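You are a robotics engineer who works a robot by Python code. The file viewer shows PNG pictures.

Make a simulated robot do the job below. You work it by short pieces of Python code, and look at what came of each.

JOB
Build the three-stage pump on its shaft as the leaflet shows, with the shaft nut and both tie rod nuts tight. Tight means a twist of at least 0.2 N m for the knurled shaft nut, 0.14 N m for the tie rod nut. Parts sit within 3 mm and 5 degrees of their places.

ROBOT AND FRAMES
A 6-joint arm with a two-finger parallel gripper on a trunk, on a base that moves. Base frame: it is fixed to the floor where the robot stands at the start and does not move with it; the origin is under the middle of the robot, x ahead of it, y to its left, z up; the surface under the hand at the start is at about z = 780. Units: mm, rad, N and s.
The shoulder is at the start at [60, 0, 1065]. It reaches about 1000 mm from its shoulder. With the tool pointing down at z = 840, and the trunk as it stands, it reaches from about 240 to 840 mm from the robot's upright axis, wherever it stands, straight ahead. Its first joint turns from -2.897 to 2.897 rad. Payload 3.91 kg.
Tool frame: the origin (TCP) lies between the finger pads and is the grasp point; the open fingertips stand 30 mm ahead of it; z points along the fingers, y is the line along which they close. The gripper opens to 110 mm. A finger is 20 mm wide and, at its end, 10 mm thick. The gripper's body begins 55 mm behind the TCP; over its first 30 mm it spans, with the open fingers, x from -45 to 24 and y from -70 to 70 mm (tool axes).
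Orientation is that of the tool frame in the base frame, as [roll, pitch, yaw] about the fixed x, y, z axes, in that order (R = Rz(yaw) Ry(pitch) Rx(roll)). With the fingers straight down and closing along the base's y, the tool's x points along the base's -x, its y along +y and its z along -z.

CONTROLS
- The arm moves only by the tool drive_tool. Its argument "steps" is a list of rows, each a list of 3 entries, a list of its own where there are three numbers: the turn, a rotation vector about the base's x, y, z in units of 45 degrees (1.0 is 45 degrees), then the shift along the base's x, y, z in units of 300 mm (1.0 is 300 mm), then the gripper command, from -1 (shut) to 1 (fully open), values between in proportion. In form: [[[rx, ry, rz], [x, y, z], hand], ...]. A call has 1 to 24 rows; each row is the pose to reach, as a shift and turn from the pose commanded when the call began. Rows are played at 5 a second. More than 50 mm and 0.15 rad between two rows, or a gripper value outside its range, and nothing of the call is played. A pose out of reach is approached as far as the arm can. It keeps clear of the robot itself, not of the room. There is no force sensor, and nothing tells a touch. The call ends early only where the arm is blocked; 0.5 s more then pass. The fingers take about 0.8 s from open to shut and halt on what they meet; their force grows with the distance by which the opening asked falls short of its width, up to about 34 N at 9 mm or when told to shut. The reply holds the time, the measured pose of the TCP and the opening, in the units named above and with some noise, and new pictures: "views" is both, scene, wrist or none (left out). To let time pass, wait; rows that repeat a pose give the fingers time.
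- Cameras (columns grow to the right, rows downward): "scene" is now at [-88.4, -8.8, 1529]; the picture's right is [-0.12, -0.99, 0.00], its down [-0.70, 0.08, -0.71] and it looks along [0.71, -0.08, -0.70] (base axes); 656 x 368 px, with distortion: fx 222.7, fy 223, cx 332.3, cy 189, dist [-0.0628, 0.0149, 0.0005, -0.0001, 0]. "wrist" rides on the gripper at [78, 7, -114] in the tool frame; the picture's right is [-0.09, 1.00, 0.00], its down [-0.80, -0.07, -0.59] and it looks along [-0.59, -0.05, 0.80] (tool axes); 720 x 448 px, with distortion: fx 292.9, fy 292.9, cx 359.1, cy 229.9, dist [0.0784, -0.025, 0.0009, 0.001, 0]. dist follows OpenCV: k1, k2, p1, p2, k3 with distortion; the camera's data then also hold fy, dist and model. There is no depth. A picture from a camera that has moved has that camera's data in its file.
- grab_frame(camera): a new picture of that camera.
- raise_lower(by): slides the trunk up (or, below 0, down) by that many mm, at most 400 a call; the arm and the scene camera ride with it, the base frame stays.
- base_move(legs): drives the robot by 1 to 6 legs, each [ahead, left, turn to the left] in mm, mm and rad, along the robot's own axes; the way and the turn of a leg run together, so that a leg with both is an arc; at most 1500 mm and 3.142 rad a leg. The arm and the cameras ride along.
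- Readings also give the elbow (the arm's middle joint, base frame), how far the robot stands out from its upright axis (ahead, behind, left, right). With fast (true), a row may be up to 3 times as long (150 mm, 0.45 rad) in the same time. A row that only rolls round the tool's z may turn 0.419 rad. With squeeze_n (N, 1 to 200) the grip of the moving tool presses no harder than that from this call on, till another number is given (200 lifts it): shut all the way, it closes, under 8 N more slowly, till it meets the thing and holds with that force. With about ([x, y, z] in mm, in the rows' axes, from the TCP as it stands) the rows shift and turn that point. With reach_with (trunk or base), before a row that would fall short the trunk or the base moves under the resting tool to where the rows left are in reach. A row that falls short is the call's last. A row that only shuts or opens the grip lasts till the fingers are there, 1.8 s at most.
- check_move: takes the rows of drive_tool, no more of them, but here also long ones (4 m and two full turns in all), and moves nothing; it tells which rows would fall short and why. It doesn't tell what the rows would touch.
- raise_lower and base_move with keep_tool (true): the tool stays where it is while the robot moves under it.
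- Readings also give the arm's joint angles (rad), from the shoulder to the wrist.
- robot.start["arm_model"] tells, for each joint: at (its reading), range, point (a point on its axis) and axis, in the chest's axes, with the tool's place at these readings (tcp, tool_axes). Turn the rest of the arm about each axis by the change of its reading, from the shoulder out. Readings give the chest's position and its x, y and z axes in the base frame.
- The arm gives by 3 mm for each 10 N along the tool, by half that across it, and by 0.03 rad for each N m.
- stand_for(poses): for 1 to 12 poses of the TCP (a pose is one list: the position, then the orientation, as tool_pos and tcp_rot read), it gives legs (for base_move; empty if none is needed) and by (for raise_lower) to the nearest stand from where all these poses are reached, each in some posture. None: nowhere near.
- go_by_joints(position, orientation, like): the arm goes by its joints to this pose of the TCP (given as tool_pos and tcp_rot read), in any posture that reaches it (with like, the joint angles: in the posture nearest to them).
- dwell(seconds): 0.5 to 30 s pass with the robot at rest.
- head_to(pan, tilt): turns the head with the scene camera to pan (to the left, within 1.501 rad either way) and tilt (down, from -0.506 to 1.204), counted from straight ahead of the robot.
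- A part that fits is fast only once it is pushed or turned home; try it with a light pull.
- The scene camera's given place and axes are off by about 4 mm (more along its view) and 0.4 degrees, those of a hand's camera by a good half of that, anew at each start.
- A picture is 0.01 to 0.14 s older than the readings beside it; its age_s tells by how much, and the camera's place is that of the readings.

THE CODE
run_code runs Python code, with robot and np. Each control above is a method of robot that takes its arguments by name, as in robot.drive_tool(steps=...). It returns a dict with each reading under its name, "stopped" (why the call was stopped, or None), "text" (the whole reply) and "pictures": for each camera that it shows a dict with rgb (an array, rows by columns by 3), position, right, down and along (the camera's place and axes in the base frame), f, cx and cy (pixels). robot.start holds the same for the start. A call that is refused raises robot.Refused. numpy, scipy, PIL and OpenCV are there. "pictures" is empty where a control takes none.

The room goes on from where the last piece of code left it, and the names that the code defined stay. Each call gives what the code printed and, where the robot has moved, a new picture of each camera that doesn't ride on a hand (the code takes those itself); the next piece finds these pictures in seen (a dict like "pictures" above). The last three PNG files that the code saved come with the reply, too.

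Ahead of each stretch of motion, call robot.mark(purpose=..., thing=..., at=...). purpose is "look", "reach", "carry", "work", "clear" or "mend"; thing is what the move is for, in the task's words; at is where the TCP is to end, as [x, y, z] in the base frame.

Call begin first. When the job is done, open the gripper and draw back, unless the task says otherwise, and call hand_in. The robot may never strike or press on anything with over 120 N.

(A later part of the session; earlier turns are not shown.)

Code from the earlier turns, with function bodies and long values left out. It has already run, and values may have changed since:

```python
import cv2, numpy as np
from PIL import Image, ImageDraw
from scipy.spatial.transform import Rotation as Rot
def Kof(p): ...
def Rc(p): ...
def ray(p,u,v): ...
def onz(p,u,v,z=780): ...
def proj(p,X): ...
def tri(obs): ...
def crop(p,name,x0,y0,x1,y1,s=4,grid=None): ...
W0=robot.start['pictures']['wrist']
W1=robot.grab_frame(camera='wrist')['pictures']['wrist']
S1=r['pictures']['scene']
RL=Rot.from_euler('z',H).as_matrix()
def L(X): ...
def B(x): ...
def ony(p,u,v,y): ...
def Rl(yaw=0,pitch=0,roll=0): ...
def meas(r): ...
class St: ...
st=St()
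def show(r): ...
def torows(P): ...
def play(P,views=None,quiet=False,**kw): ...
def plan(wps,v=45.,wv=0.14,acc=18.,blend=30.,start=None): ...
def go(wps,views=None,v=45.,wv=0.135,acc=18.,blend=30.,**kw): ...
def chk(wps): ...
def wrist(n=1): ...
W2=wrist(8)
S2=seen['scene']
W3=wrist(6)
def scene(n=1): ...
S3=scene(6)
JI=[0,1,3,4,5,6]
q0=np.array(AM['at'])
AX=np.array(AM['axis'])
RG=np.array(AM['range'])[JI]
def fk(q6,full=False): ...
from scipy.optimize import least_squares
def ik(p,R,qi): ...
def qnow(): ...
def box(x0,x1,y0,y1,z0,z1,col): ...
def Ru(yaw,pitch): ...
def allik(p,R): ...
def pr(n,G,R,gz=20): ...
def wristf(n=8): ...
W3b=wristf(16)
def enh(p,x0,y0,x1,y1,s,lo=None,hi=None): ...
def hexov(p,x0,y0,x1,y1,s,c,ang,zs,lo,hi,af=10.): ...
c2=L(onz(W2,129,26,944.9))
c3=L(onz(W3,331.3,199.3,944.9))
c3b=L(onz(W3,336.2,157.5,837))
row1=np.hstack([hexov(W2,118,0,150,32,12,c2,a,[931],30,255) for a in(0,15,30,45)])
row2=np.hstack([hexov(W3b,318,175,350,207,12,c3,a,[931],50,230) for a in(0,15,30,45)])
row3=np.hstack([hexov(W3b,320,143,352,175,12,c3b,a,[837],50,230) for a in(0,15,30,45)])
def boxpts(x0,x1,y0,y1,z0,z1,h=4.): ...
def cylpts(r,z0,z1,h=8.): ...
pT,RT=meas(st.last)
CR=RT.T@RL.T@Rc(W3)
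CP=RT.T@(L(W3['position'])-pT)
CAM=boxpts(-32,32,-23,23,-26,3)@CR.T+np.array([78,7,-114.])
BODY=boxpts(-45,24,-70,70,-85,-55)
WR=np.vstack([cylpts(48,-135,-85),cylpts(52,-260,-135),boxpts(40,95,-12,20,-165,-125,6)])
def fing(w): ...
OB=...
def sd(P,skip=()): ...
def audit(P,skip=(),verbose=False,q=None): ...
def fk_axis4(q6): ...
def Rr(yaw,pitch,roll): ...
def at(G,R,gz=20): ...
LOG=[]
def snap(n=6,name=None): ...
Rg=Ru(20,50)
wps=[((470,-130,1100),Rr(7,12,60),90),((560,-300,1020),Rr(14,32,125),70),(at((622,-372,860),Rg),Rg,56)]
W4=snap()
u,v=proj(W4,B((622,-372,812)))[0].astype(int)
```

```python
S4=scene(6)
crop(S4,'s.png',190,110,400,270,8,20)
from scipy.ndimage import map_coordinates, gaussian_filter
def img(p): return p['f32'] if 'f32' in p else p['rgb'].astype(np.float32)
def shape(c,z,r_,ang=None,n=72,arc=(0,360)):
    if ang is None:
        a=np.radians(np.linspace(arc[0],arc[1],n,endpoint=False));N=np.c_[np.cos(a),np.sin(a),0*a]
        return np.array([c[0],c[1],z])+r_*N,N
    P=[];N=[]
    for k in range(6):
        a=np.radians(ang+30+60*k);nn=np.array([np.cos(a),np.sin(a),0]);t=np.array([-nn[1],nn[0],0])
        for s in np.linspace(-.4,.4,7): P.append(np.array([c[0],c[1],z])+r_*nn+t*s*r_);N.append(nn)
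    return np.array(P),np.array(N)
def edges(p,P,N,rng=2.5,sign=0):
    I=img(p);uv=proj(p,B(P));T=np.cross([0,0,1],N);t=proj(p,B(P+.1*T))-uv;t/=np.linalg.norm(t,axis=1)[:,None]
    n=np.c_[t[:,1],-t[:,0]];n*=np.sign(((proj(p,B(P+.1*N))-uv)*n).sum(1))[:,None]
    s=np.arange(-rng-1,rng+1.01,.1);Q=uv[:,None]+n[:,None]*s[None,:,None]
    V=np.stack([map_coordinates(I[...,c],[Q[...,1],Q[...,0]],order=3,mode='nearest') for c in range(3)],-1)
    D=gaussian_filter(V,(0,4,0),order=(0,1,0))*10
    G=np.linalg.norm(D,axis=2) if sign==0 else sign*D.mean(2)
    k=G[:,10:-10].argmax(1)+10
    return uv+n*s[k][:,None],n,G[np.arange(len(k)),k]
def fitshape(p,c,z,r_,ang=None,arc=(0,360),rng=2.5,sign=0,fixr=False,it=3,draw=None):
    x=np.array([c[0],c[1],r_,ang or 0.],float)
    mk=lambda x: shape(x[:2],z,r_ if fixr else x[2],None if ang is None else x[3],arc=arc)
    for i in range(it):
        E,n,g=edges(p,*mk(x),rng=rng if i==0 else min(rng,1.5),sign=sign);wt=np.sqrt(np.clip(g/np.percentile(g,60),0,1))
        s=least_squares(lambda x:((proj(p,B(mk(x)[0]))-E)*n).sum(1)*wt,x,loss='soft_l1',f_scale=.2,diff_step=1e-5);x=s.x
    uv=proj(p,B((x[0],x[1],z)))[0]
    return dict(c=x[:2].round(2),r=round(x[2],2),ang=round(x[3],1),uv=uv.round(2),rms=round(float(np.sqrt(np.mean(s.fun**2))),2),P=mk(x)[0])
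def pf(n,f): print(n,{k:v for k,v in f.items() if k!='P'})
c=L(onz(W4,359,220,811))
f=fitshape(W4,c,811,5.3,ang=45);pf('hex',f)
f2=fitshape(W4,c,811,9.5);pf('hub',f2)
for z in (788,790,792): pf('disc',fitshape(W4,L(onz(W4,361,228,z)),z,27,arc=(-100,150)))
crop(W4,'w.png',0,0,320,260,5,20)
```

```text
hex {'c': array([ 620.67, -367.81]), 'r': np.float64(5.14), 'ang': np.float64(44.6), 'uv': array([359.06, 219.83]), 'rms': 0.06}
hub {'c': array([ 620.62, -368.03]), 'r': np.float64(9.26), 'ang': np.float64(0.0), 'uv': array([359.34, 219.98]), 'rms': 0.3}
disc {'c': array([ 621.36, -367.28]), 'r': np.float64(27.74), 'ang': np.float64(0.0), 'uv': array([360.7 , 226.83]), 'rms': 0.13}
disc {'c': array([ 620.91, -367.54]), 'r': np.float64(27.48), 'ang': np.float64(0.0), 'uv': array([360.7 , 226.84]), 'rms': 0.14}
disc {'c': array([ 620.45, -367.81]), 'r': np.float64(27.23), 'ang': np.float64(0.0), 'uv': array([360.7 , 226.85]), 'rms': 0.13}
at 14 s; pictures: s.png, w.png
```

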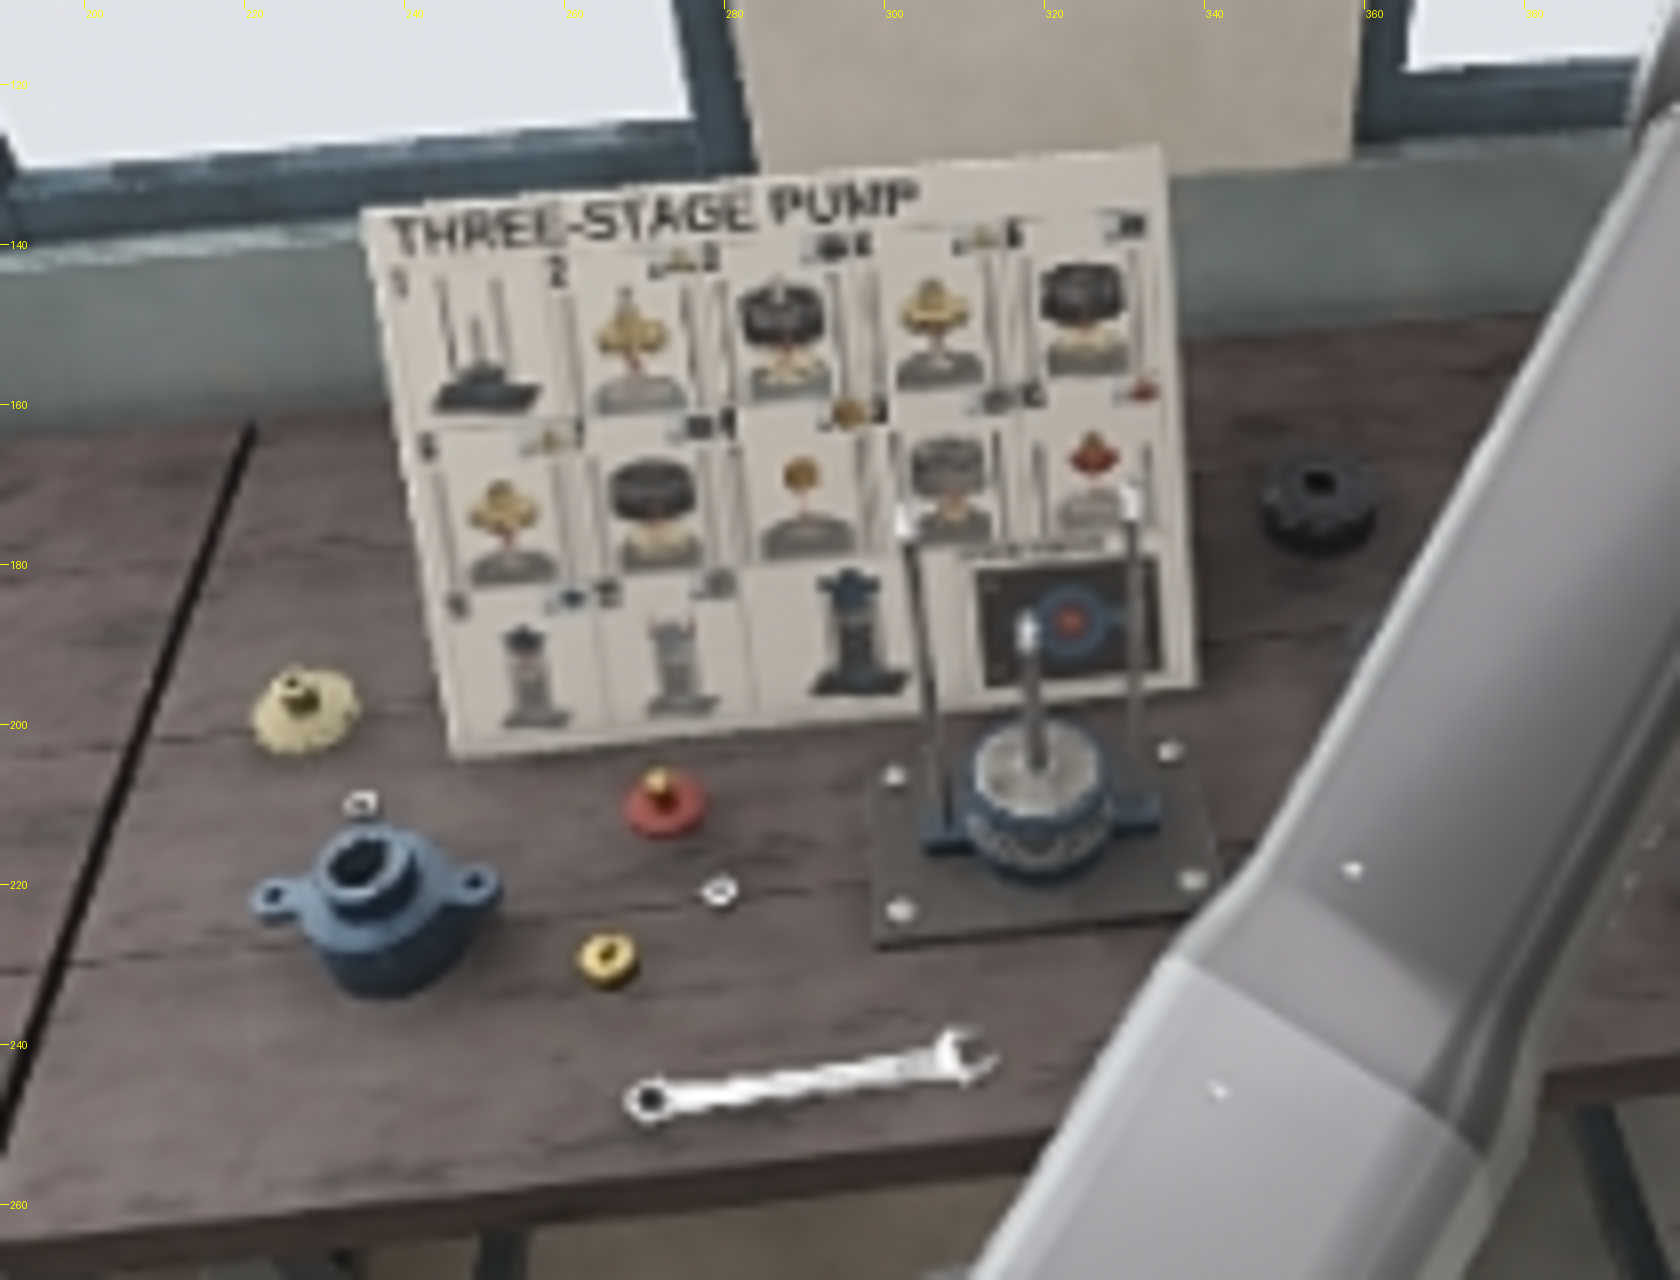

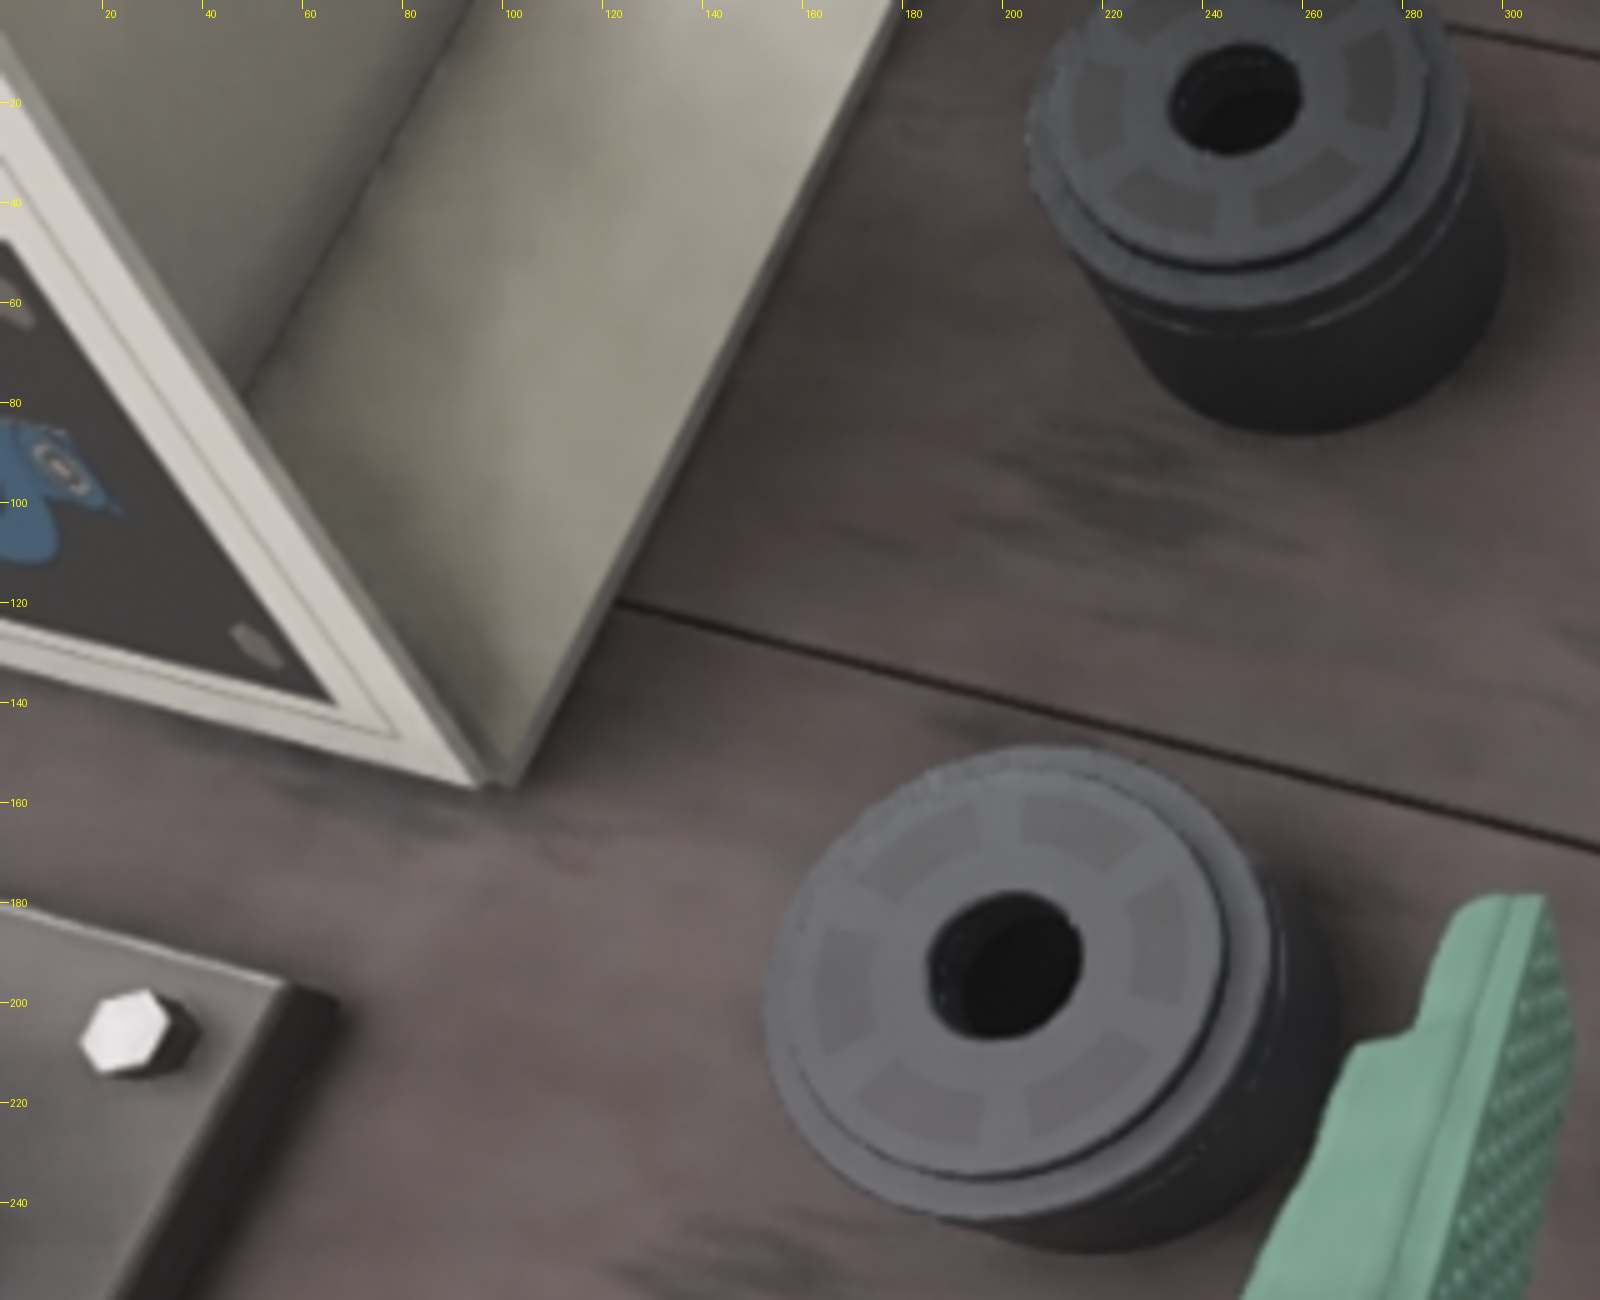

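```python
g=robot.grab_frame(camera='wrist');print(g.keys())
R0=Rot.from_euler('xyz',robot.start['tcp_rot']).as_matrix()
CR=R0.T@Rc(W0);CP=R0.T@(W0['position']-np.array(robot.start['tool_pos']));print(CR,CP)
CP=np.array([77.8,7.3,-113.4])
def toolof(p):
    if 'raw' in p: p=p['raw']
    R=Rc(p)@CR.T;return L(p['position']-R@CP),RL.T@R
pp,RR=toolof(W4);print(pp-st.p,Rot.from_matrix(RR@st.R.T).as_rotvec())
def blob(p,u,v,rad,dark=True):
    I=img(p).mean(2);u0,v0=int(round(u)),int(round(v));A=I[v0-rad:v0+rad+1,u0-rad:u0+rad+1]
    A=-A if dark else A
    th=(np.percentile(A,95)+np.median(np.r_[A[0],A[-1],A[:,0],A[:,-1]]))/2;hi=np.percentile(A,95)
    Wt=np.clip((A-th)/(hi-th)*1.5+.5,0,1);yy,xx=np.mgrid[-rad:rad+1,-rad:rad+1]
    return (u0+(Wt*xx).sum()/Wt.sum(),v0+(Wt*yy).sum()/Wt.sum())
def cfit(p,u,v,z,r_,**k):
    f=fitshape(p,L(onz(p,u,v,z)),z,r_,**k);return tuple(f['uv'])
OBS=dict(
 hub=[(W4,359.06,219.83),(W3,*cfit(W3,136.3,224.3,811,5.5,rng=1.2,sign=1)),(W1,*blob(W1,92.3,292.5,3))],
 dB=[(W4,*cfit(W4,200.5,192.5,815,10.5,sign=1)),(W2,*cfit(W2,18.5,31.5,815,10.5,sign=1)),(W1,*cfit(W1,138.5,286,815,10.5,sign=1,rng=1.5))],
 dC=[(W4,*cfit(W4,246.5,19.5,815,10.5,sign=1)),(W2,*cfit(W2,145.3,123.5,815,10.5,sign=1))],
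 dA=[(W3,*cfit(W3,165,88,815,10.5,sign=1)),(W1,*cfit(W1,101.5,222,815,10.5,sign=1,rng=1.5))],
 boltRF=[(W4,*blob(W4,24.5,206,12,False)),(W3,292.6,178.7)][:1],
 pic=[(W4,67,140.7),(W3,298.2,210.5),(W2,158.8,22.6)],
 leafc=[(W4,96,157.3),(W3,287.3,205.6),(W2,141.3,14.2)],
 b1=[(W3,*blob(W3,277.3,116,8,False)),(W1,*blob(W1,179.3,230.7,5,False))],
 b2=[(W3,*blob(W3,391,168.5,6,False)),(W1,*blob(W1,263.5,257,5,False))],
 nB=[(W3,*blob(W3,458.5,118.3,3)),(W1,*blob(W1,298.3,230.7,2))],
 nA=[(W3,*blob(W3,589.7,161.8,3)),(W1,*blob(W1,391.5,253.5,2))],
 kn=[(W3,*blob(W3,507.6,84.3,5)),(W1,*blob(W1,320.3,215.7,3))],
 l1=[(W3,*blob(W3,564.5,110.3,6)),(W1,*blob(W1,351.5,233.7,3))],
 l2=[(W3,*blob(W3,652.3,104.3,6)),(W1,*blob(W1,400.7,231.5,3))],
 rodR=[(W3,263.7,253.7),(W2,15,137)],rodL=[(W3,387,243.7),(W2,196,122.3)],shaft=[(W3,331.3,199.3),(W2,129,26)])
MX=np.zeros(6)
def corr(p,mx=None):
    mx=MX if mx is None else mx
    raw=p['raw'] if 'raw' in p else p
    q=dict(p);q['raw']=raw;R=Rc(raw);Rt=R@CR.T
    Rn=R@Rot.from_rotvec(mx[3:]/1000).as_matrix()
    q['position']=np.array(raw['position'])+Rt@mx[:3];q['right'],q['down'],q['along']=Rn.T;return q
def ba(OBS,TOBS=(),verbose=True,sig=.4):
    names=[n for n in OBS if len(OBS[n])>1];X0=np.array([L(tri(OBS[n])[0]) for n in names])
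    def res(x):
        cache={};out=[]
        for i,n in enumerate(names):
            for p,u,v in OBS[n]:
                if id(p) not in cache: cache[id(p)]=corr(p,x[:6])
                out+=list((proj(cache[id(p)],B(x[6+3*i:9+3*i]))[0]-[u,v])/sig)
        return np.r_[out,x[:3]/2,x[3:6]/4]
    s=least_squares(res,np.r_[MX,X0.ravel()],loss='soft_l1');x=s.x
    C=np.linalg.inv(s.jac.T@s.jac);print('mount',x[:6],'sd',np.sqrt(np.diag(C))[:6])
    k=0;Xs={}
    for i,n in enumerate(names):
        m=2*len(OBS[n]);Xs[n]=x[6+3*i:9+3*i]
        if verbose: print(n,Xs[n].round(1),(s.fun[k:k+m]*sig).round(1))
        k+=m
    return x[:6],Xs
mx,Xs=ba(OBS)
```

```text
dict_keys(['stopped', 'text', 'taken', 'pictures'])
[[-0.091 -0.801 -0.591]
 [ 0.996 -0.073 -0.054]
 [ 0.    -0.594  0.805]] [  77.782    7.179 -113.282]
[-2.499  0.569 -0.216] [-0.001 -0.002  0.   ]
mount [-2.739  3.363 -5.988 16.153 -1.663  2.455] sd [0.889 1.871 0.731 2.801 2.275 2.432]
hub [ 620.9 -370.8  805.8] [ 0.  -0.1 -0.  -0.9  0.1  0.6]
dB [ 608.8 -252.4  809.5] [ 0.  -0.2 -0.2 -0.1  0.3 -0.2]
dC [ 761.6 -230.6  811.5] [-0.   0.2  0.   1.9]
dA [ 429.9 -228.5  812.7] [ 0.2  0.1 -0.3 -0.1]
pic [ 624.8 -111.5  792.8] [ 0.   0.3  0.6  0.2 -0.1  0.2]
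leafc [ 620.4 -130.4  782.4] [ 0.  -0.3  0.8  0.5 -0.4 -0.4]
b1 [ 474.2 -108.2  794.9] [ 0.  0. -0. -0.]
b2 [563.3  43.2 792.8] [ 0.1  0.1 -0.1 -0.1]
nB [499.6 135.4 790.4] [ 0.   0.1 -0.1 -0.1]
nA [583.4 333.8 786.4] [ 0.   0.1 -0.1 -0.1]
kn [463.2 189.9 793.7] [ 0.   0.  -0.  -0.1]
l1 [494.1 251.8 820.9] [ 0.1  0.2 -0.2 -0.3]
l2 [498.3 351.6 820.6] [ 0.1  0.1 -0.1 -0.2]
rodR [ 520.7  -78.4 1028.2] [-0.1 -1.1  0.1  0.2]
rodL [ 522.7   20.3 1025.5] [ 0.1  0.5 -0.1 -0.2]
shaft [521.2 -30.4 948.4] [-0. -0.  0.  0.]
at 14 s; pictures: none, as the robot has not moved
```

```python
for i in range(3):
    r=robot.dwell(seconds=0.5);show(r);print(r['chest position'],r['chest axes'],r['robot x, y, heading'])
    w=robot.grab_frame(camera='wrist')['pictures']['wrist'];pp,RR=toolof(w);print('   cam->',pp-st.p,Rot.from_matrix(RR@st.R.T).as_rotvec(),np.abs(w['rgb'].astype(float)-W4['f32']).mean())
st.last=r
print(fk(qnow())[0]-st.p)
```

```text
t 14.2 pos [ 608.3 -376.4  872.7] err [ 0.7  0.8 -0.2] roterr [ 0.001 -0.003  0.   ] w 55.9 stop None q [0.778, 1.094, 0.0, 1.112, 1.138, 0.866, 1.26]
[235.1, -438.5, 1063.8] [[0.8431, 0.5378, -0.0012], [-0.5378, 0.8431, 0.0017], [0.0019, -0.0007, 1.0]] [232.7, -437.5, 0.566]
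   cam-> [-2.464  0.68  -0.517] [-0.001 -0.001  0.001] 5.5089621514614135
t 14.7 pos [ 608.3 -376.4  872.7] err [ 0.7  0.8 -0.2] roterr [ 0.001 -0.003  0.   ] w 55.9 stop None q [0.778, 1.094, 0.0, 1.112, 1.138, 0.866, 1.26]
[235.1, -438.5, 1063.8] [[0.8431, 0.5378, -0.0012], [-0.5378, 0.8431, 0.0017], [0.0019, -0.0007, 1.0]] [232.7, -437.5, 0.566]
   cam-> [-2.466  0.687 -0.516] [-0.001 -0.001  0.001] 10.35123439059844
t 15.2 pos [ 608.3 -376.4  872.7] err [ 0.7  0.8 -0.2] roterr [ 0.001 -0.003  0.   ] w 55.9 stop None q [0.778, 1.094, 0.0, 1.112, 1.138, 0.866, 1.26]
[235.1, -438.5, 1063.8] [[0.8431, 0.5378, -0.0012], [-0.5378, 0.8431, 0.0017], [0.0019, -0.0007, 1.0]] [232.7, -437.5, 0.566]
   cam-> [-2.464  0.68  -0.517] [-0.001 -0.001  0.001] 3.239046821853629
[-2.606  0.588  0.727]
at 15 s; pictures: scene
```

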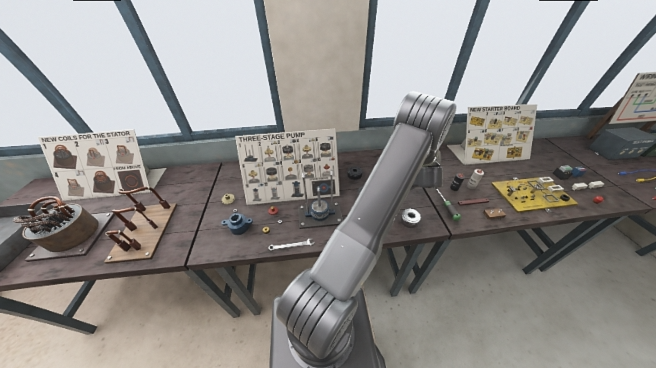

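```python
for n,S in dict(S1=S1,S2=S2,S3=S3,S4=S4).items():
    print(n,L(S['position']),Rot.from_matrix(Rc(S)@Rc(S1).T).as_rotvec()@RL*1000)
for n,W,c in [('W1',W1,(218.6,288,1183)),('W2',W2,(520,105,1090)),('W3',W3,(450,0,1090))]:
    print(n,toolof(W)[0]-c)
print(Rot.from_matrix(toolof(W2)[1]@Rl(0,35).T).as_rotvec(),Rot.from_matrix(toolof(W3)[1]@Rl(0,0).T).as_rotvec())
for q,c in [([-0.438,0.302,1.944,-0.653,0.407,0.977],(520,105,1090)),([-1.267,0.059,1.679,0.0,1.403,1.267],(218.6,288,1183))]: print(fk(q)[0]-c)
```

```text
S1 [ -87.727   -8.478 1528.9  ] [0. 0. 0.]
S2 [ -86.568   -9.451 1529.   ] [ 0.662  0.815 -0.157]
S3 [ -86.307   -9.972 1529.   ] [ 0.988  0.966 -0.143]
S4 [ -85.446  -12.533 1529.1  ] [ 2.662  1.488 -0.151]
W1 [ 0.159  0.902 -0.015]
W2 [ 0.345  0.413 -0.607]
W3 [ 1.398  0.243 -0.063]
[ 0.001 -0.001  0.006] [ 0.001 -0.001  0.009]
[ 0.85  -1.452 -0.548]
[ 0.208 -0.774  0.285]
at 15 s; pictures: none, as the robot has not moved
```

```python
def tproj(X,mx=np.zeros(6)):
    p=dict(W0);p['position']=CP+mx[:3];Rn=CR@Rot.from_rotvec(mx[3:]/1000).as_matrix();p['right'],p['down'],p['along']=Rn.T
    return proj(p,X)
ims=[]
for W,w in((W3b,109.9),(W4,55.9)):
    row=[]
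    for sg in(-1,1):
        c=tproj([[0,sg*w/2,30]])[0].astype(int);x0,y0=c[0]-35,c[1]-35
        im=Image.fromarray(enh(W,x0,y0,x0+70,y0+70,10,30,200));d=ImageDraw.Draw(im)
        uv=(tproj([[10,sg*w/2,-20],[10,sg*w/2,30],[-10,sg*w/2,30],[-10,sg*w/2,-20]])-[x0,y0]+.5)*10
        d.line([tuple(a) for a in uv],fill=(255,0,0));d.text((3,3),f'{x0},{y0}',fill=(255,255,0));row.append(np.array(im))
    ims.append(np.hstack(row))
Image.fromarray(np.vstack(ims)).save('w.png')
O2={k:[o for o in v if o[0] is not W2] for k,v in OBS.items()}
mx2,_=ba(O2)
```

```text
mount [-1.56   1.309 -0.695  2.981  3.301 12.624] sd [1.569 1.846 2.078 4.228 3.138 3.923]
hub [ 622.4 -369.   802.7] [ 0.  -0.  -0.2 -0.7  0.3  0.8]
dB [ 611.1 -251.9  807.4] [0.  0.  0.  0.1]
dA [ 432.7 -226.7  807.5] [ 0.  0. -0. -0.]
pic [ 628.6 -112.1  789.6] [-0.   0.   0.   0.1]
leafc [ 623.4 -131.1  779.4] [-0.  0.  0.  0.]
b1 [ 477.7 -106.8  791.6] [-0.1 -0.1  0.1  0.1]
b2 [567.4  43.7 791.7] [ 0.   0.1 -0.1 -0.1]
nB [504.6 136.  789. ] [ 0.   0.  -0.  -0.1]
nA [589.5 333.9 787.5] [ 0.   0.1 -0.1 -0.2]
kn [468.6 190.6 792.1] [ 0.  0. -0. -0.]
l1 [499.4 252.1 820.2] [ 0.1  0.2 -0.2 -0.3]
l2 [504.2 351.8 820.6] [ 0.1  0.1 -0.1 -0.2]
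at 15 s; pictures: w.png
```

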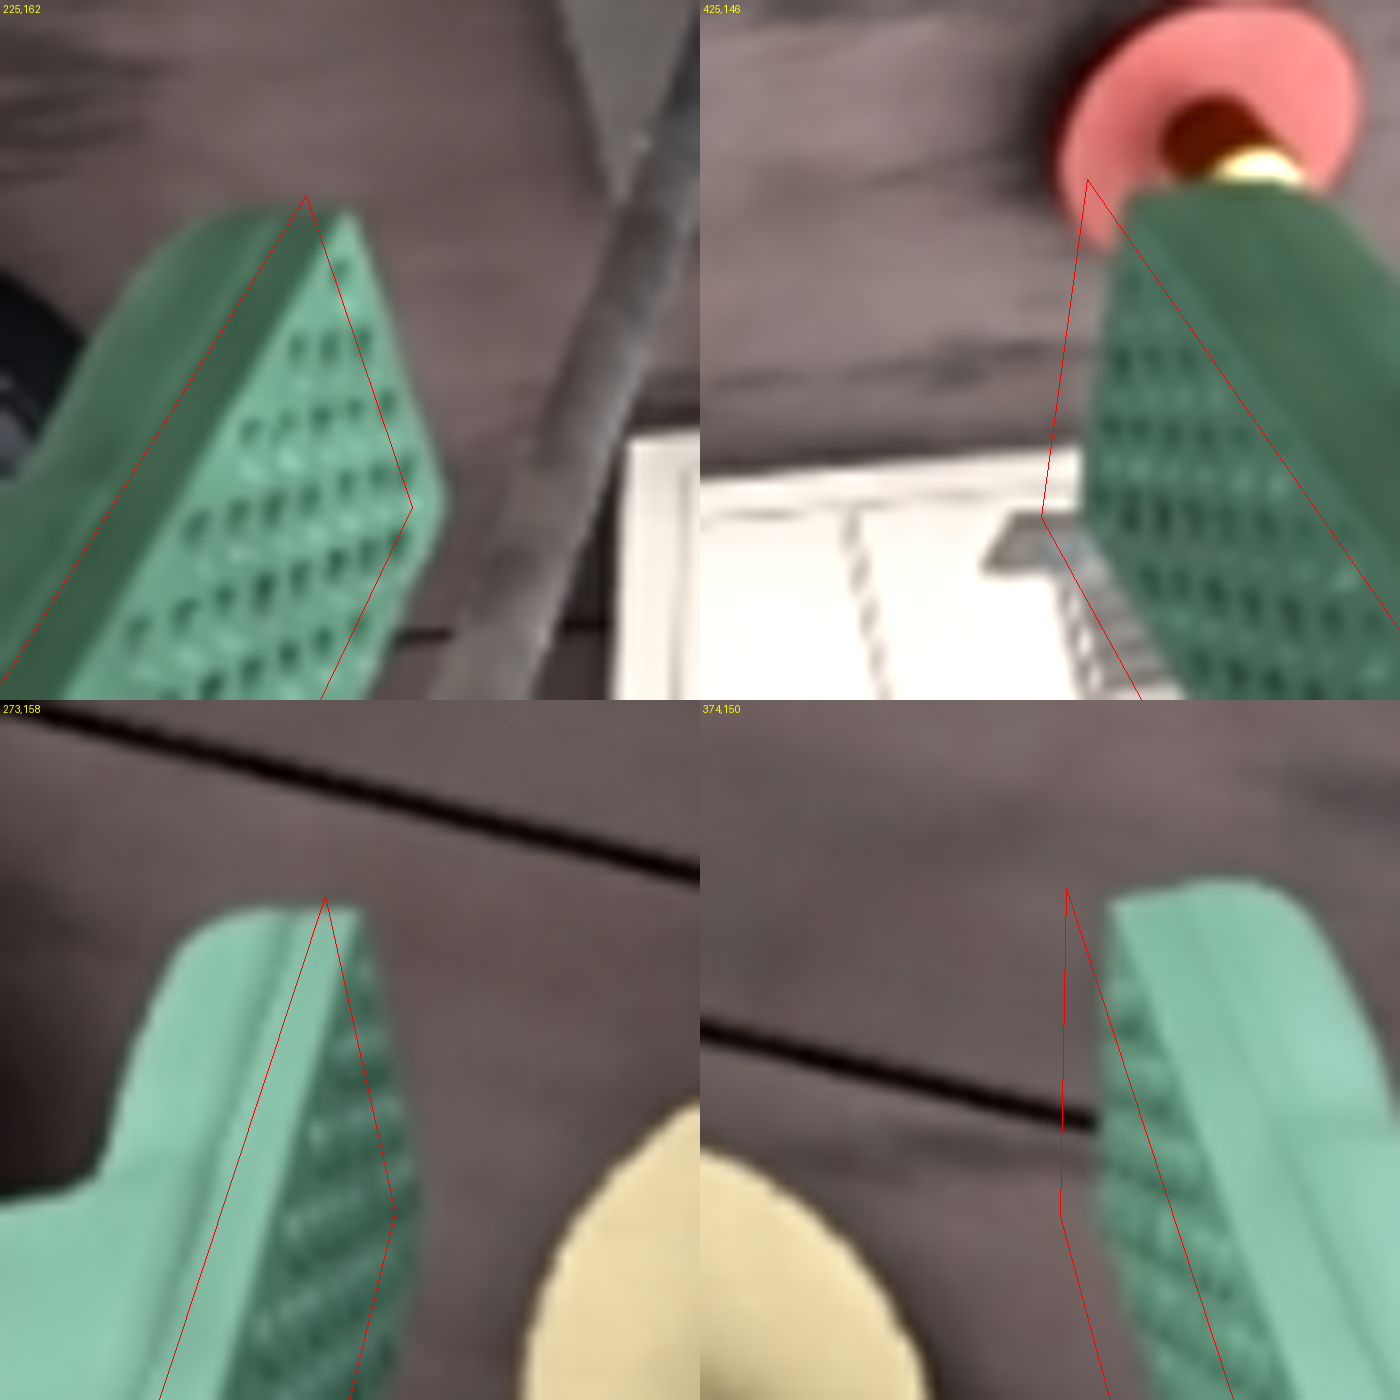

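```python
FO=[(109.9,-1,1,225+34.8-.5,162+20.7-.5),(109.9,-1,-1,225+44.8-.5,162+49.5-.5),(109.9,1,1,425+43.0-.5,146+19.3-.5),(109.9,1,-1,425+38.0-.5,146+50.5-.5),
    (55.9,-1,1,273+36.0-.5,158+20.7-.5),(55.9,-1,-1,273+42.7-.5,158+50.5-.5),(55.9,1,1,374+40.8-.5,150+19.8-.5),(55.9,1,-1,374+39.6-.5,150+50.5-.5)]
def pv(p,d):
    q=dict(p);Rn=Rot.from_rotvec(RL@d[3:]/1000).as_matrix()@Rc(p);q['position']=p['position']+RL@d[:3];q['right'],q['down'],q['along']=Rn.T;return q
def ba(OBS,verbose=True,sig=.35,sp=.5,sr=1.5,extra=None):
    names=[n for n in OBS if len(OBS[n])>1];X0=np.array([L(tri(OBS[n])[0]) for n in names])
    views=[];[views.append(o[0]) for n in names for o in OBS[n] if not any(o[0] is v for v in views)]
    vi={id(v):i for i,v in enumerate(views)};nv=len(views);o0=9+6*nv
    def res(x):
        C=[pv(corr(v,x[:6]),x[9+6*i:15+6*i]) for i,v in enumerate(views)];out=[]
        for i,n in enumerate(names):
            for p,u,v in OBS[n]: out+=list((proj(C[vi[id(p)]],B(x[o0+3*i:o0+3+3*i]))[0]-[u,v])/sig)
        F=np.array([[sx*(9.5+x[6]),sy*(w/2+x[7]),30+x[8]] for w,sy,sx,u,v in FO])
        fr=((tproj(F,x[:6])-np.array([f[3:] for f in FO]))/.4).ravel()
        ex=extra({n:x[o0+3*i:o0+3+3*i] for i,n in enumerate(names)}) if extra else []
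        return np.r_[out,fr,x[:3]/2,x[3:6]/4,x[6]/1,x[7]/.3,x[8]/.4,(x[9:o0].reshape(-1,6)/np.array([sp]*3+[sr]*3)).ravel(),ex]
    s=least_squares(res,np.r_[MX,0,0,0,np.zeros(6*nv),X0.ravel()],loss='soft_l1');x=s.x
    C=np.sqrt(np.diag(np.linalg.inv(s.jac.T@s.jac)));print('cost',round(s.cost,1),'mount',x[:6],'sd',C[:6],'fing',x[6:9])
    k=0;Xs={}
    for i,n in enumerate(names):
        m=2*len(OBS[n]);Xs[n]=x[o0+3*i:o0+3+3*i]
        if verbose: print(n,Xs[n].round(1),C[o0+3*i:o0+3+3*i].round(1),(s.fun[k:k+m]*sig).round(1))
        k+=m
    if verbose: print('fing res',(s.fun[k:k+2*len(FO)]*.4).round(1));print(x[9:o0].reshape(-1,6).round(1))
    return x[:6],Xs
ex=lambda X:[(X['rodR'][2]-X['rodL'][2])/.3,(X['dA'][2]-X['dB'][2])/.3,(X['dC'][2]-X['dB'][2])/.3,(X['b1'][2]-X['b2'][2])/.3,(X['nA'][2]-X['nB'][2])/.5,*(((X['rodR']+X['rodL'])/2-X['shaft'])[:2]/.3)]
mx,Xs=ba(OBS,sp=.01,sr=.03,extra=ex)
mx,Xs=ba(OBS,sp=1,sr=3,extra=ex)
```

```text
cost 54.0 mount [-0.593 -2.362 -4.249  8.32   0.889  5.105] sd [0.533 0.298 0.583 1.975 1.571 1.914] fing [-0.094  0.294 -2.727]
hub [ 617.8 -366.8  814.4] [0.6 0.3 1.4] [ 0.   0.2  0.5  0.  -0.2  1.7]
dB [ 607.3 -250.5  813.8] [0.6 0.7 0.9] [-0.  -0.1 -0.3  0.2  1.4 -0.1]
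dC [ 757.3 -229.1  814. ] [1.  0.4 1. ] [0.  0.3 0.2 0.3]
dA [ 430.4 -231.2  813.8] [0.4 0.7 1. ] [ 0.2  0.  -0.5 -0. ]
pic [ 623.5 -112.6  796.6] [0.8 0.6 0.8] [ 0.   0.1  2.   0.1 -0.2  0.1]
leafc [ 619.1 -131.1  786.5] [0.8 0.9 1. ] [ 0.  -0.5  2.3  0.3 -0.6 -0.6]
b1 [ 475.2 -112.4  794.8] [0.7 0.9 1.9] [ 0.   0.1 -0.1 -0.3]
b2 [563.8  38.6 794.8] [1.2 0.8 1.9] [ 0.2  0.2 -0.4 -0.3]
nB [501.3 130.9 789.4] [0.8 0.8 1.5] [-0.   0.2  0.  -0.7]
nA [584.2 328.  789.3] [1.3 1.6 1.5] [ 0.2  0.2 -0.6 -0.3]
kn [464.6 185.2 793.9] [0.8 0.9 1.6] [ 0.1  0.2 -0.2 -0.4]
l1 [495.3 247.1 821. ] [0.9 1.  1.6] [ 0.1  0.2 -0.2 -0.8]
l2 [499.7 346.9 820.9] [0.9 1.1 1.4] [ 0.1  0.2 -0.2 -0.7]
rodR [ 522.7  -86.  1024.5] [0.6 0.8 0.9] [-1.1 -0.6  0.2 -0. ]
rodL [ 522.4   15.3 1024.3] [0.7 0.4 0.9] [ 0.5  0.2 -0.4 -0. ]
shaft [522.4 -35.6 946.1] [0.7 0.5 1.1] [ 0.1  0.2  0.1 -0.1]
fing res [ 0.   0.3 -0.3  0.8 -0.7 -0.9 -0.  -0.4  0.3  0.2 -0.   0.  -0.2 -0.4
  0.4 -0.2]
[[-0. -0. -0. -0.  0. -0.]
 [ 0.  0.  0.  0. -0.  0.]
 [-0. -0. -0. -0.  0. -0.]
 [-0. -0.  0. -0.  0. -0.]]
cost 15.6 mount [ 0.103 -2.743 -0.412  2.118  3.744  2.106] sd [0.556 0.531 0.796 2.78  2.94  1.771] fing [-0.141  0.154  0.086]
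hub [ 621.8 -365.4  809.2] [1.4 1.1 2.2] [ 0.   0.  -0.  -0.3  0.1  0.8]
dB [ 610.1 -250.1  812. ] [1.4 1.1 1.6] [-0.   0.  -0.   0.1  0.  -0.1]
dC [ 759.5 -228.9  812. ] [1.9 1.2 1.7] [-0.  0.  0.  0.]
dA [ 433.2 -227.1  812. ] [1.2 1.3 1.6] [ 0.   0.  -0.  -0.1]
pic [ 626.2 -112.8  794.4] [1.5 1.1 1.8] [-0.   0.2 -0.2 -0.1  0.2  0.1]
leafc [ 621.8 -131.1  784.3] [1.5 1.1 1.8] [ 0.  -0.5  0.1  0.2 -0.2 -0.7]
b1 [ 477.6 -108.9  793.8] [1.3 1.4 2.1] [-0.   0.1  0.1 -0.1]
b2 [565.9  41.7 793.8] [1.6 1.2 2.1] [ 0.1  0.1 -0.2 -0.1]
nB [503.  133.5 789.3] [1.5 1.1 2. ] [-0.1  0.1  0.1 -0.2]
nA [585.7 331.2 789.2] [2.  1.6 2. ] [ 0.  -0.1 -0.1  0.3]
kn [466.4 187.6 793.2] [1.5 1.2 2. ] [-0. -0.  0.  0.]
l1 [496.6 249.3 821. ] [1.6 1.3 2. ] [ 0.1  0.1 -0.1 -0.2]
l2 [500.6 348.8 821.5] [1.7 1.5 2. ] [-0.  -0.   0.   0.1]
rodR [ 522.3  -82.7 1023.9] [1.3 1.2 1.3] [-0.2 -0.3  0.1 -0. ]
rodL [ 521.6   16.8 1023.7] [1.3 0.9 1.4] [ 0.3 -0.  -0.2  0.1]
shaft [521.7 -33.1 947.4] [1.2 1.  1.7] [-0.1  0.3  0.1 -0.1]
fing res [-0.   0.1 -0.4  0.5 -0.4 -0.4  0.  -0.   0.5  0.1  0.1 -0.1 -0.1  0.
  0.3  0. ]
[[ 0.7  0.1  0.3  1.2 -1.4 -2.1]
 [-0.3  0.5  0.3  6.3 -2.7 -1.2]
 [-0.2 -0.  -0.4  1.2  1.3  0.4]
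 [-0.1 -0.6 -0.2  0.5  4.  -0.3]]
at 15 s; pictures: none, as the robot has not moved
```

```python
MX=mx.copy()
def snap(n=6):
    p=corr(wristf(n));p['tool']=meas(st.last);p['cmd']=(st.p.copy(),st.R.copy());p['w']=st.last['grip_width'];LOG.append(p)
    tp,tR=toolof(p);p['tp'],p['tR']=tp,tR;p['d']=tp-st.p;p['dr']=Rot.from_matrix(tR@st.R.T).as_rotvec()
    print('cam-derived tool',tp.round(1),'d',p['d'].round(1),'dr',p['dr'].round(4));return p
W4c=snap()
f=fitshape(W4c,L(onz(W4c,359,220,810)),810,5.2,ang=45);pf('hex',f)
KK=np.array([-9.5,0,30.])
def atK(Kw,R): return np.array(Kw,float)-R@KK
Rg=Ru(12,50)
Kw=np.r_[f['c'],793.5]
wps=[(atK(Kw+[0,0,22],Rg)-W4c['d'],Rg,40)]
audit(plan(wps),skip=('impR',))
r=go(wps)
W5=snap()
u,v=proj(W5,B((*f['c'],810)))[0].astype(int)
crop(W5,'w.png',u-70,v-70,u+70,v+70,8,10)
for z in(806,808,810,812):
    pf(('hex4',z),fitshape(W4c,L(onz(W4c,359,220,z)),z,5.2,ang=45))
    pf(('hex5',z),fitshape(W5,f['c'],z,5.2,ang=45))
    pf(('disc4',z-20),fitshape(W4c,f['c'],z-20,27.5,arc=(-100,150)))
    pf(('disc5',z-20),fitshape(W5,f['c'],z-20,27.5,arc=(-50,70)))
```

```text
cam-derived tool [ 605.1 -376.6  872.3] d [-2.5  0.7 -0.5] dr [-0.001 -0.002  0.001]
hex {'c': array([ 620.96, -365.87]), 'r': np.float64(5.16), 'ang': np.float64(45.1), 'uv': array([359.57, 219.18]), 'rms': 0.05}
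rows 3 q end [44. 64. 67. 73. 41. 69.] maxstep [0. 1. 2. 4. 4. 2.] lim margin [120.  54.  62.  91.  67. 100.] min|q5| 41.0
{'fing-table': 35.6, 'fing-dB': 39.7, 'wrist-grey': 46.0, 'body-grey': 48.6, 'body-table': 63.5, 'body-dB': 71.6}
t 16.4 pos [ 606.3 -369.5  843.3] err [-0.6  0.6  0.7] roterr [-0.     0.003  0.002] w 40.1 stop None q [0.764, 1.117, 0.0, 1.18, 1.269, 0.723, 1.204]
cam-derived tool [ 605.  -369.   844.2] d [-1.9  1.1  1.6] dr [-0.004  0.002  0.002]
('hex4', 806) {'c': array([ 621.98, -365.32]), 'r': np.float64(5.25), 'ang': np.float64(45.0), 'uv': array([359.59, 219.17]), 'rms': 0.05}
('hex5', 806) {'c': array([ 623.77, -365.35]), 'r': np.float64(5.36), 'ang': np.float64(44.7), 'uv': array([365.02, 206.67]), 'rms': 0.08}
('disc4', 786) {'c': array([ 621.86, -365.27]), 'r': np.float64(27.96), 'ang': np.float64(0.0), 'uv': array([361.12, 226.3 ]), 'rms': 0.14}
('disc5', 786) {'c': array([ 624.09, -365.17]), 'r': np.float64(27.86), 'ang': np.float64(0.0), 'uv': array([366.1 , 215.28]), 'rms': 0.2}
('hex4', 808) {'c': array([ 621.47, -365.59]), 'r': np.float64(5.2), 'ang': np.float64(44.9), 'uv': array([359.58, 219.17]), 'rms': 0.05}
('hex5', 808) {'c': array([ 623.13, -365.54]), 'r': np.float64(5.3), 'ang': np.float64(44.8), 'uv': array([365.02, 206.68]), 'rms': 0.1}
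('disc4', 788) {'c': array([ 621.4 , -365.52]), 'r': np.float64(27.71), 'ang': np.float64(0.0), 'uv': array([361.12, 226.3 ]), 'rms': 0.14}
('disc5', 788) {'c': array([ 623.51, -365.34]), 'r': np.float64(27.59), 'ang': np.float64(0.0), 'uv': array([366.11, 215.3 ]), 'rms': 0.22}
('hex4', 810) {'c': array([ 620.96, -365.87]), 'r': np.float64(5.16), 'ang': np.float64(45.1), 'uv': array([359.57, 219.18]), 'rms': 0.05}
('hex5', 810) {'c': array([ 622.51, -365.72]), 'r': np.float64(5.23), 'ang': np.float64(44.7), 'uv': array([365.03, 206.67]), 'rms': 0.1}
('disc4', 790) {'c': array([ 620.95, -365.78]), 'r': np.float64(27.45), 'ang': np.float64(0.0), 'uv': array([361.12, 226.3 ]), 'rms': 0.14}
('disc5', 790) {'c': array([ 622.95, -365.5 ]), 'r': np.float64(27.28), 'ang': np.float64(0.0), 'uv': array([366.1 , 215.29]), 'rms': 0.22}
('hex4', 812) {'c': array([ 620.46, -366.16]), 'r': np.float64(5.1), 'ang': np.float64(45.1), 'uv': array([359.58, 219.17]), 'rms': 0.05}
('hex5', 812) {'c': array([ 621.88, -365.89]), 'r': np.float64(5.16), 'ang': np.float64(44.6), 'uv': array([365.02, 206.67]), 'rms': 0.09}
('disc4', 792) {'c': array([ 620.49, -366.03]), 'r': np.float64(27.2), 'ang': np.float64(0.0), 'uv': array([361.12, 226.29]), 'rms': 0.14}
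('disc5', 792) {'c': array([ 622.36, -365.67]), 'r': np.float64(27.01), 'ang': np.float64(0.0), 'uv': array([366.11, 215.32]), 'rms': 0.22}
at 16 s; pictures: scene, w.png
```

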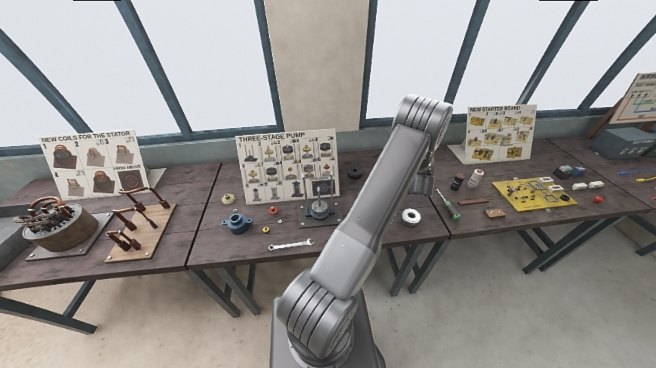

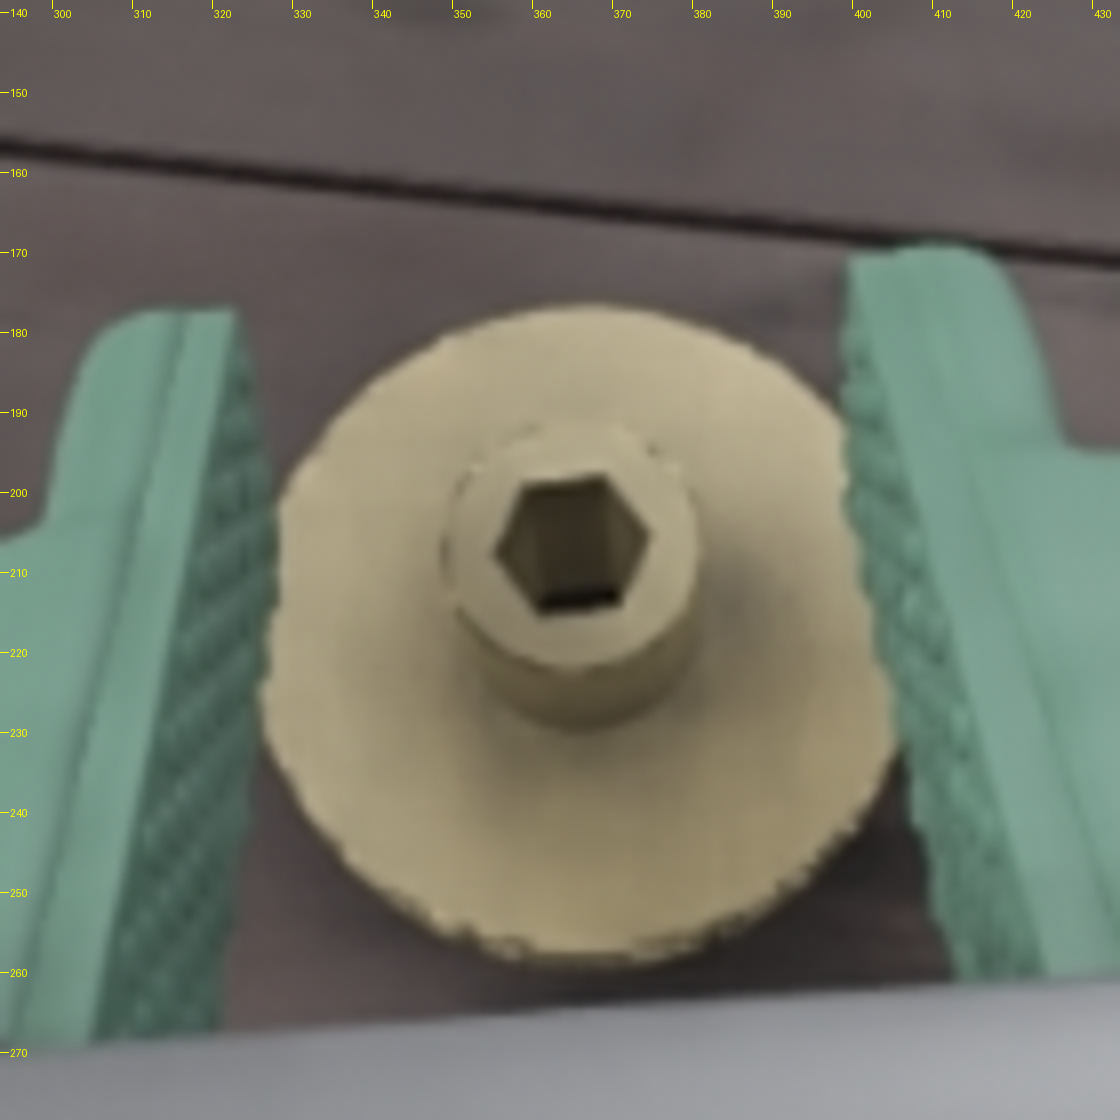

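```python
for i in range(4):
    w=corr(robot.grab_frame(camera='wrist')['pictures']['wrist']);f=fitshape(w,(622.5,-365.7),810,5.2,ang=45);print(f['uv'],f['r'],f['ang'],toolof(w)[0].round(2),w['rgb'].mean().round(1))
def withtool(p,tp,tR):
    q=dict(p['raw'] if 'raw' in p else p);Rb=RL@tR;q['position']=B(tp)+Rb@CP;q['right'],q['down'],q['along']=(Rb@CR).T;return q
def rv(v): return Rot.from_rotvec(v).as_matrix()
RDG={id(W1):(np.array([218.44,288.44,1183.0]),rv([0,0,.001])@Rl()),id(W2):(np.array([521.9,104.9,1088.5]),rv([.002,0,.004])@Rl(0,35)),
     id(W3):(np.array([451,-1.37,1088.3]),rv([.002,0,.007])@Rl()),id(W4):(np.array([608.3,-376.5,873.]),rv([.001,-.003,0])@Ru(20,50))}
V={id(W):W for W in(W1,W2,W3,W4)}
ALT={k:withtool(V[k],*RDG[k]) for k in V}
A5=withtool(W5,*W5['tool'])
O3={n:[(ALT[id(p)],u,v) for p,u,v in o] for n,o in OBS.items()};O3['hub'].append((A5,365.03,206.67))
O4={n:list(o) for n,o in OBS.items()};O4['hub'].append((W5['raw'],365.03,206.67))
for O_ in(O3,O4):
    ba(O_,False,sp=.01,sr=.03,extra=ex);ba(O_,False,sp=.7,sr=.03,extra=ex);ba(O_,False,sp=.01,sr=3,extra=ex)
print(fk(qnow())[0]-st.p, Rot.from_matrix(fk(qnow())[1]@st.R.T).as_rotvec())
```

```text
[365.01 206.67] 5.23 44.8 [ 605.01 -369.    844.17] 98.3
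[365.02 206.67] 5.23 44.8 [ 605.01 -369.    844.17] 102.3
[365.02 206.68] 5.23 44.8 [ 605.01 -369.    844.17] 104.8
[365.03 206.69] 5.23 44.7 [ 605.01 -369.    844.17] 101.3
cost 76.4 mount [-0.316 -2.849 -7.559  4.817  3.848  5.446] sd [0.506 0.3   0.548 1.809 1.57  1.889] fing [-0.117  0.156 -6.807]
cost 34.6 mount [ 0.136 -3.131 -0.966  2.662  6.273  0.47 ] sd [0.508 0.403 0.841 1.799 2.144 1.56 ] fing [-0.153  0.209 -0.211]
cost 20.4 mount [ 1.268 -3.175 -1.784 -1.054  6.771  2.219] sd [0.503 0.519 0.798 2.366 2.863 1.649] fing [-0.051  0.493 -0.284]
cost 60.7 mount [-0.828 -2.289 -4.497  9.262  0.484  4.341] sd [0.537 0.297 0.597 2.019 1.559 1.896] fing [-0.118  0.247 -3.071]
cost 28.1 mount [-0.423 -2.676 -1.141  6.561  3.18   1.608] sd [0.503 0.383 0.783 1.881 2.048 1.607] fing [-0.149  0.222 -0.045]
cost 17.9 mount [ 0.38  -2.822 -0.521  0.89   4.272  2.498] sd [0.473 0.487 0.689 2.598 2.683 1.707] fing [-0.121  0.2    0.047]
[-3.139  1.301  0.501] [-0.001  0.003  0.001]
at 16 s; pictures: none, as the robot has not moved
```

```python
Kw=np.array([622.5,-365.7,793.5])
tp=atK(Kw,Rg)-W5['d'];print(tp-st.p)
P=plan([(tp,Rg,30)],acc=14)+[(tp,Rg,0)]
r=play(P)
W6=snap()
crop(W6,'w.png',290,130,440,275,8,10)
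for z in (808,810,812):
    pf('hex6',fitshape(W6,Kw,z,5.2,ang=45))
```

```text
[  0.988  -0.21  -24.113]
t 18.1 pos [ 607.5 -370.1  819. ] err [-0.4  0.2  0.5] roterr [ 0.001 -0.002 -0.   ] w 18.9 stop None q [0.768, 1.168, 0.0, 1.159, 1.309, 0.719, 1.155]
cam-derived tool [ 607.1 -369.5  817.9] d [-0.9  0.8 -0.5] dr [ 0.001 -0.003  0.001]
hex6 {'c': array([ 622.73, -366.19]), 'r': np.float64(5.25), 'ang': np.float64(45.0), 'uv': array([362.44, 195.68]), 'rms': 0.1}
hex6 {'c': array([ 622.01, -366.42]), 'r': np.float64(5.18), 'ang': np.float64(45.2), 'uv': array([362.46, 195.67]), 'rms': 0.1}
hex6 {'c': array([ 621.28, -366.64]), 'r': np.float64(5.11), 'ang': np.float64(45.2), 'uv': array([362.45, 195.69]), 'rms': 0.1}
at 18 s; pictures: scene, w.png
```

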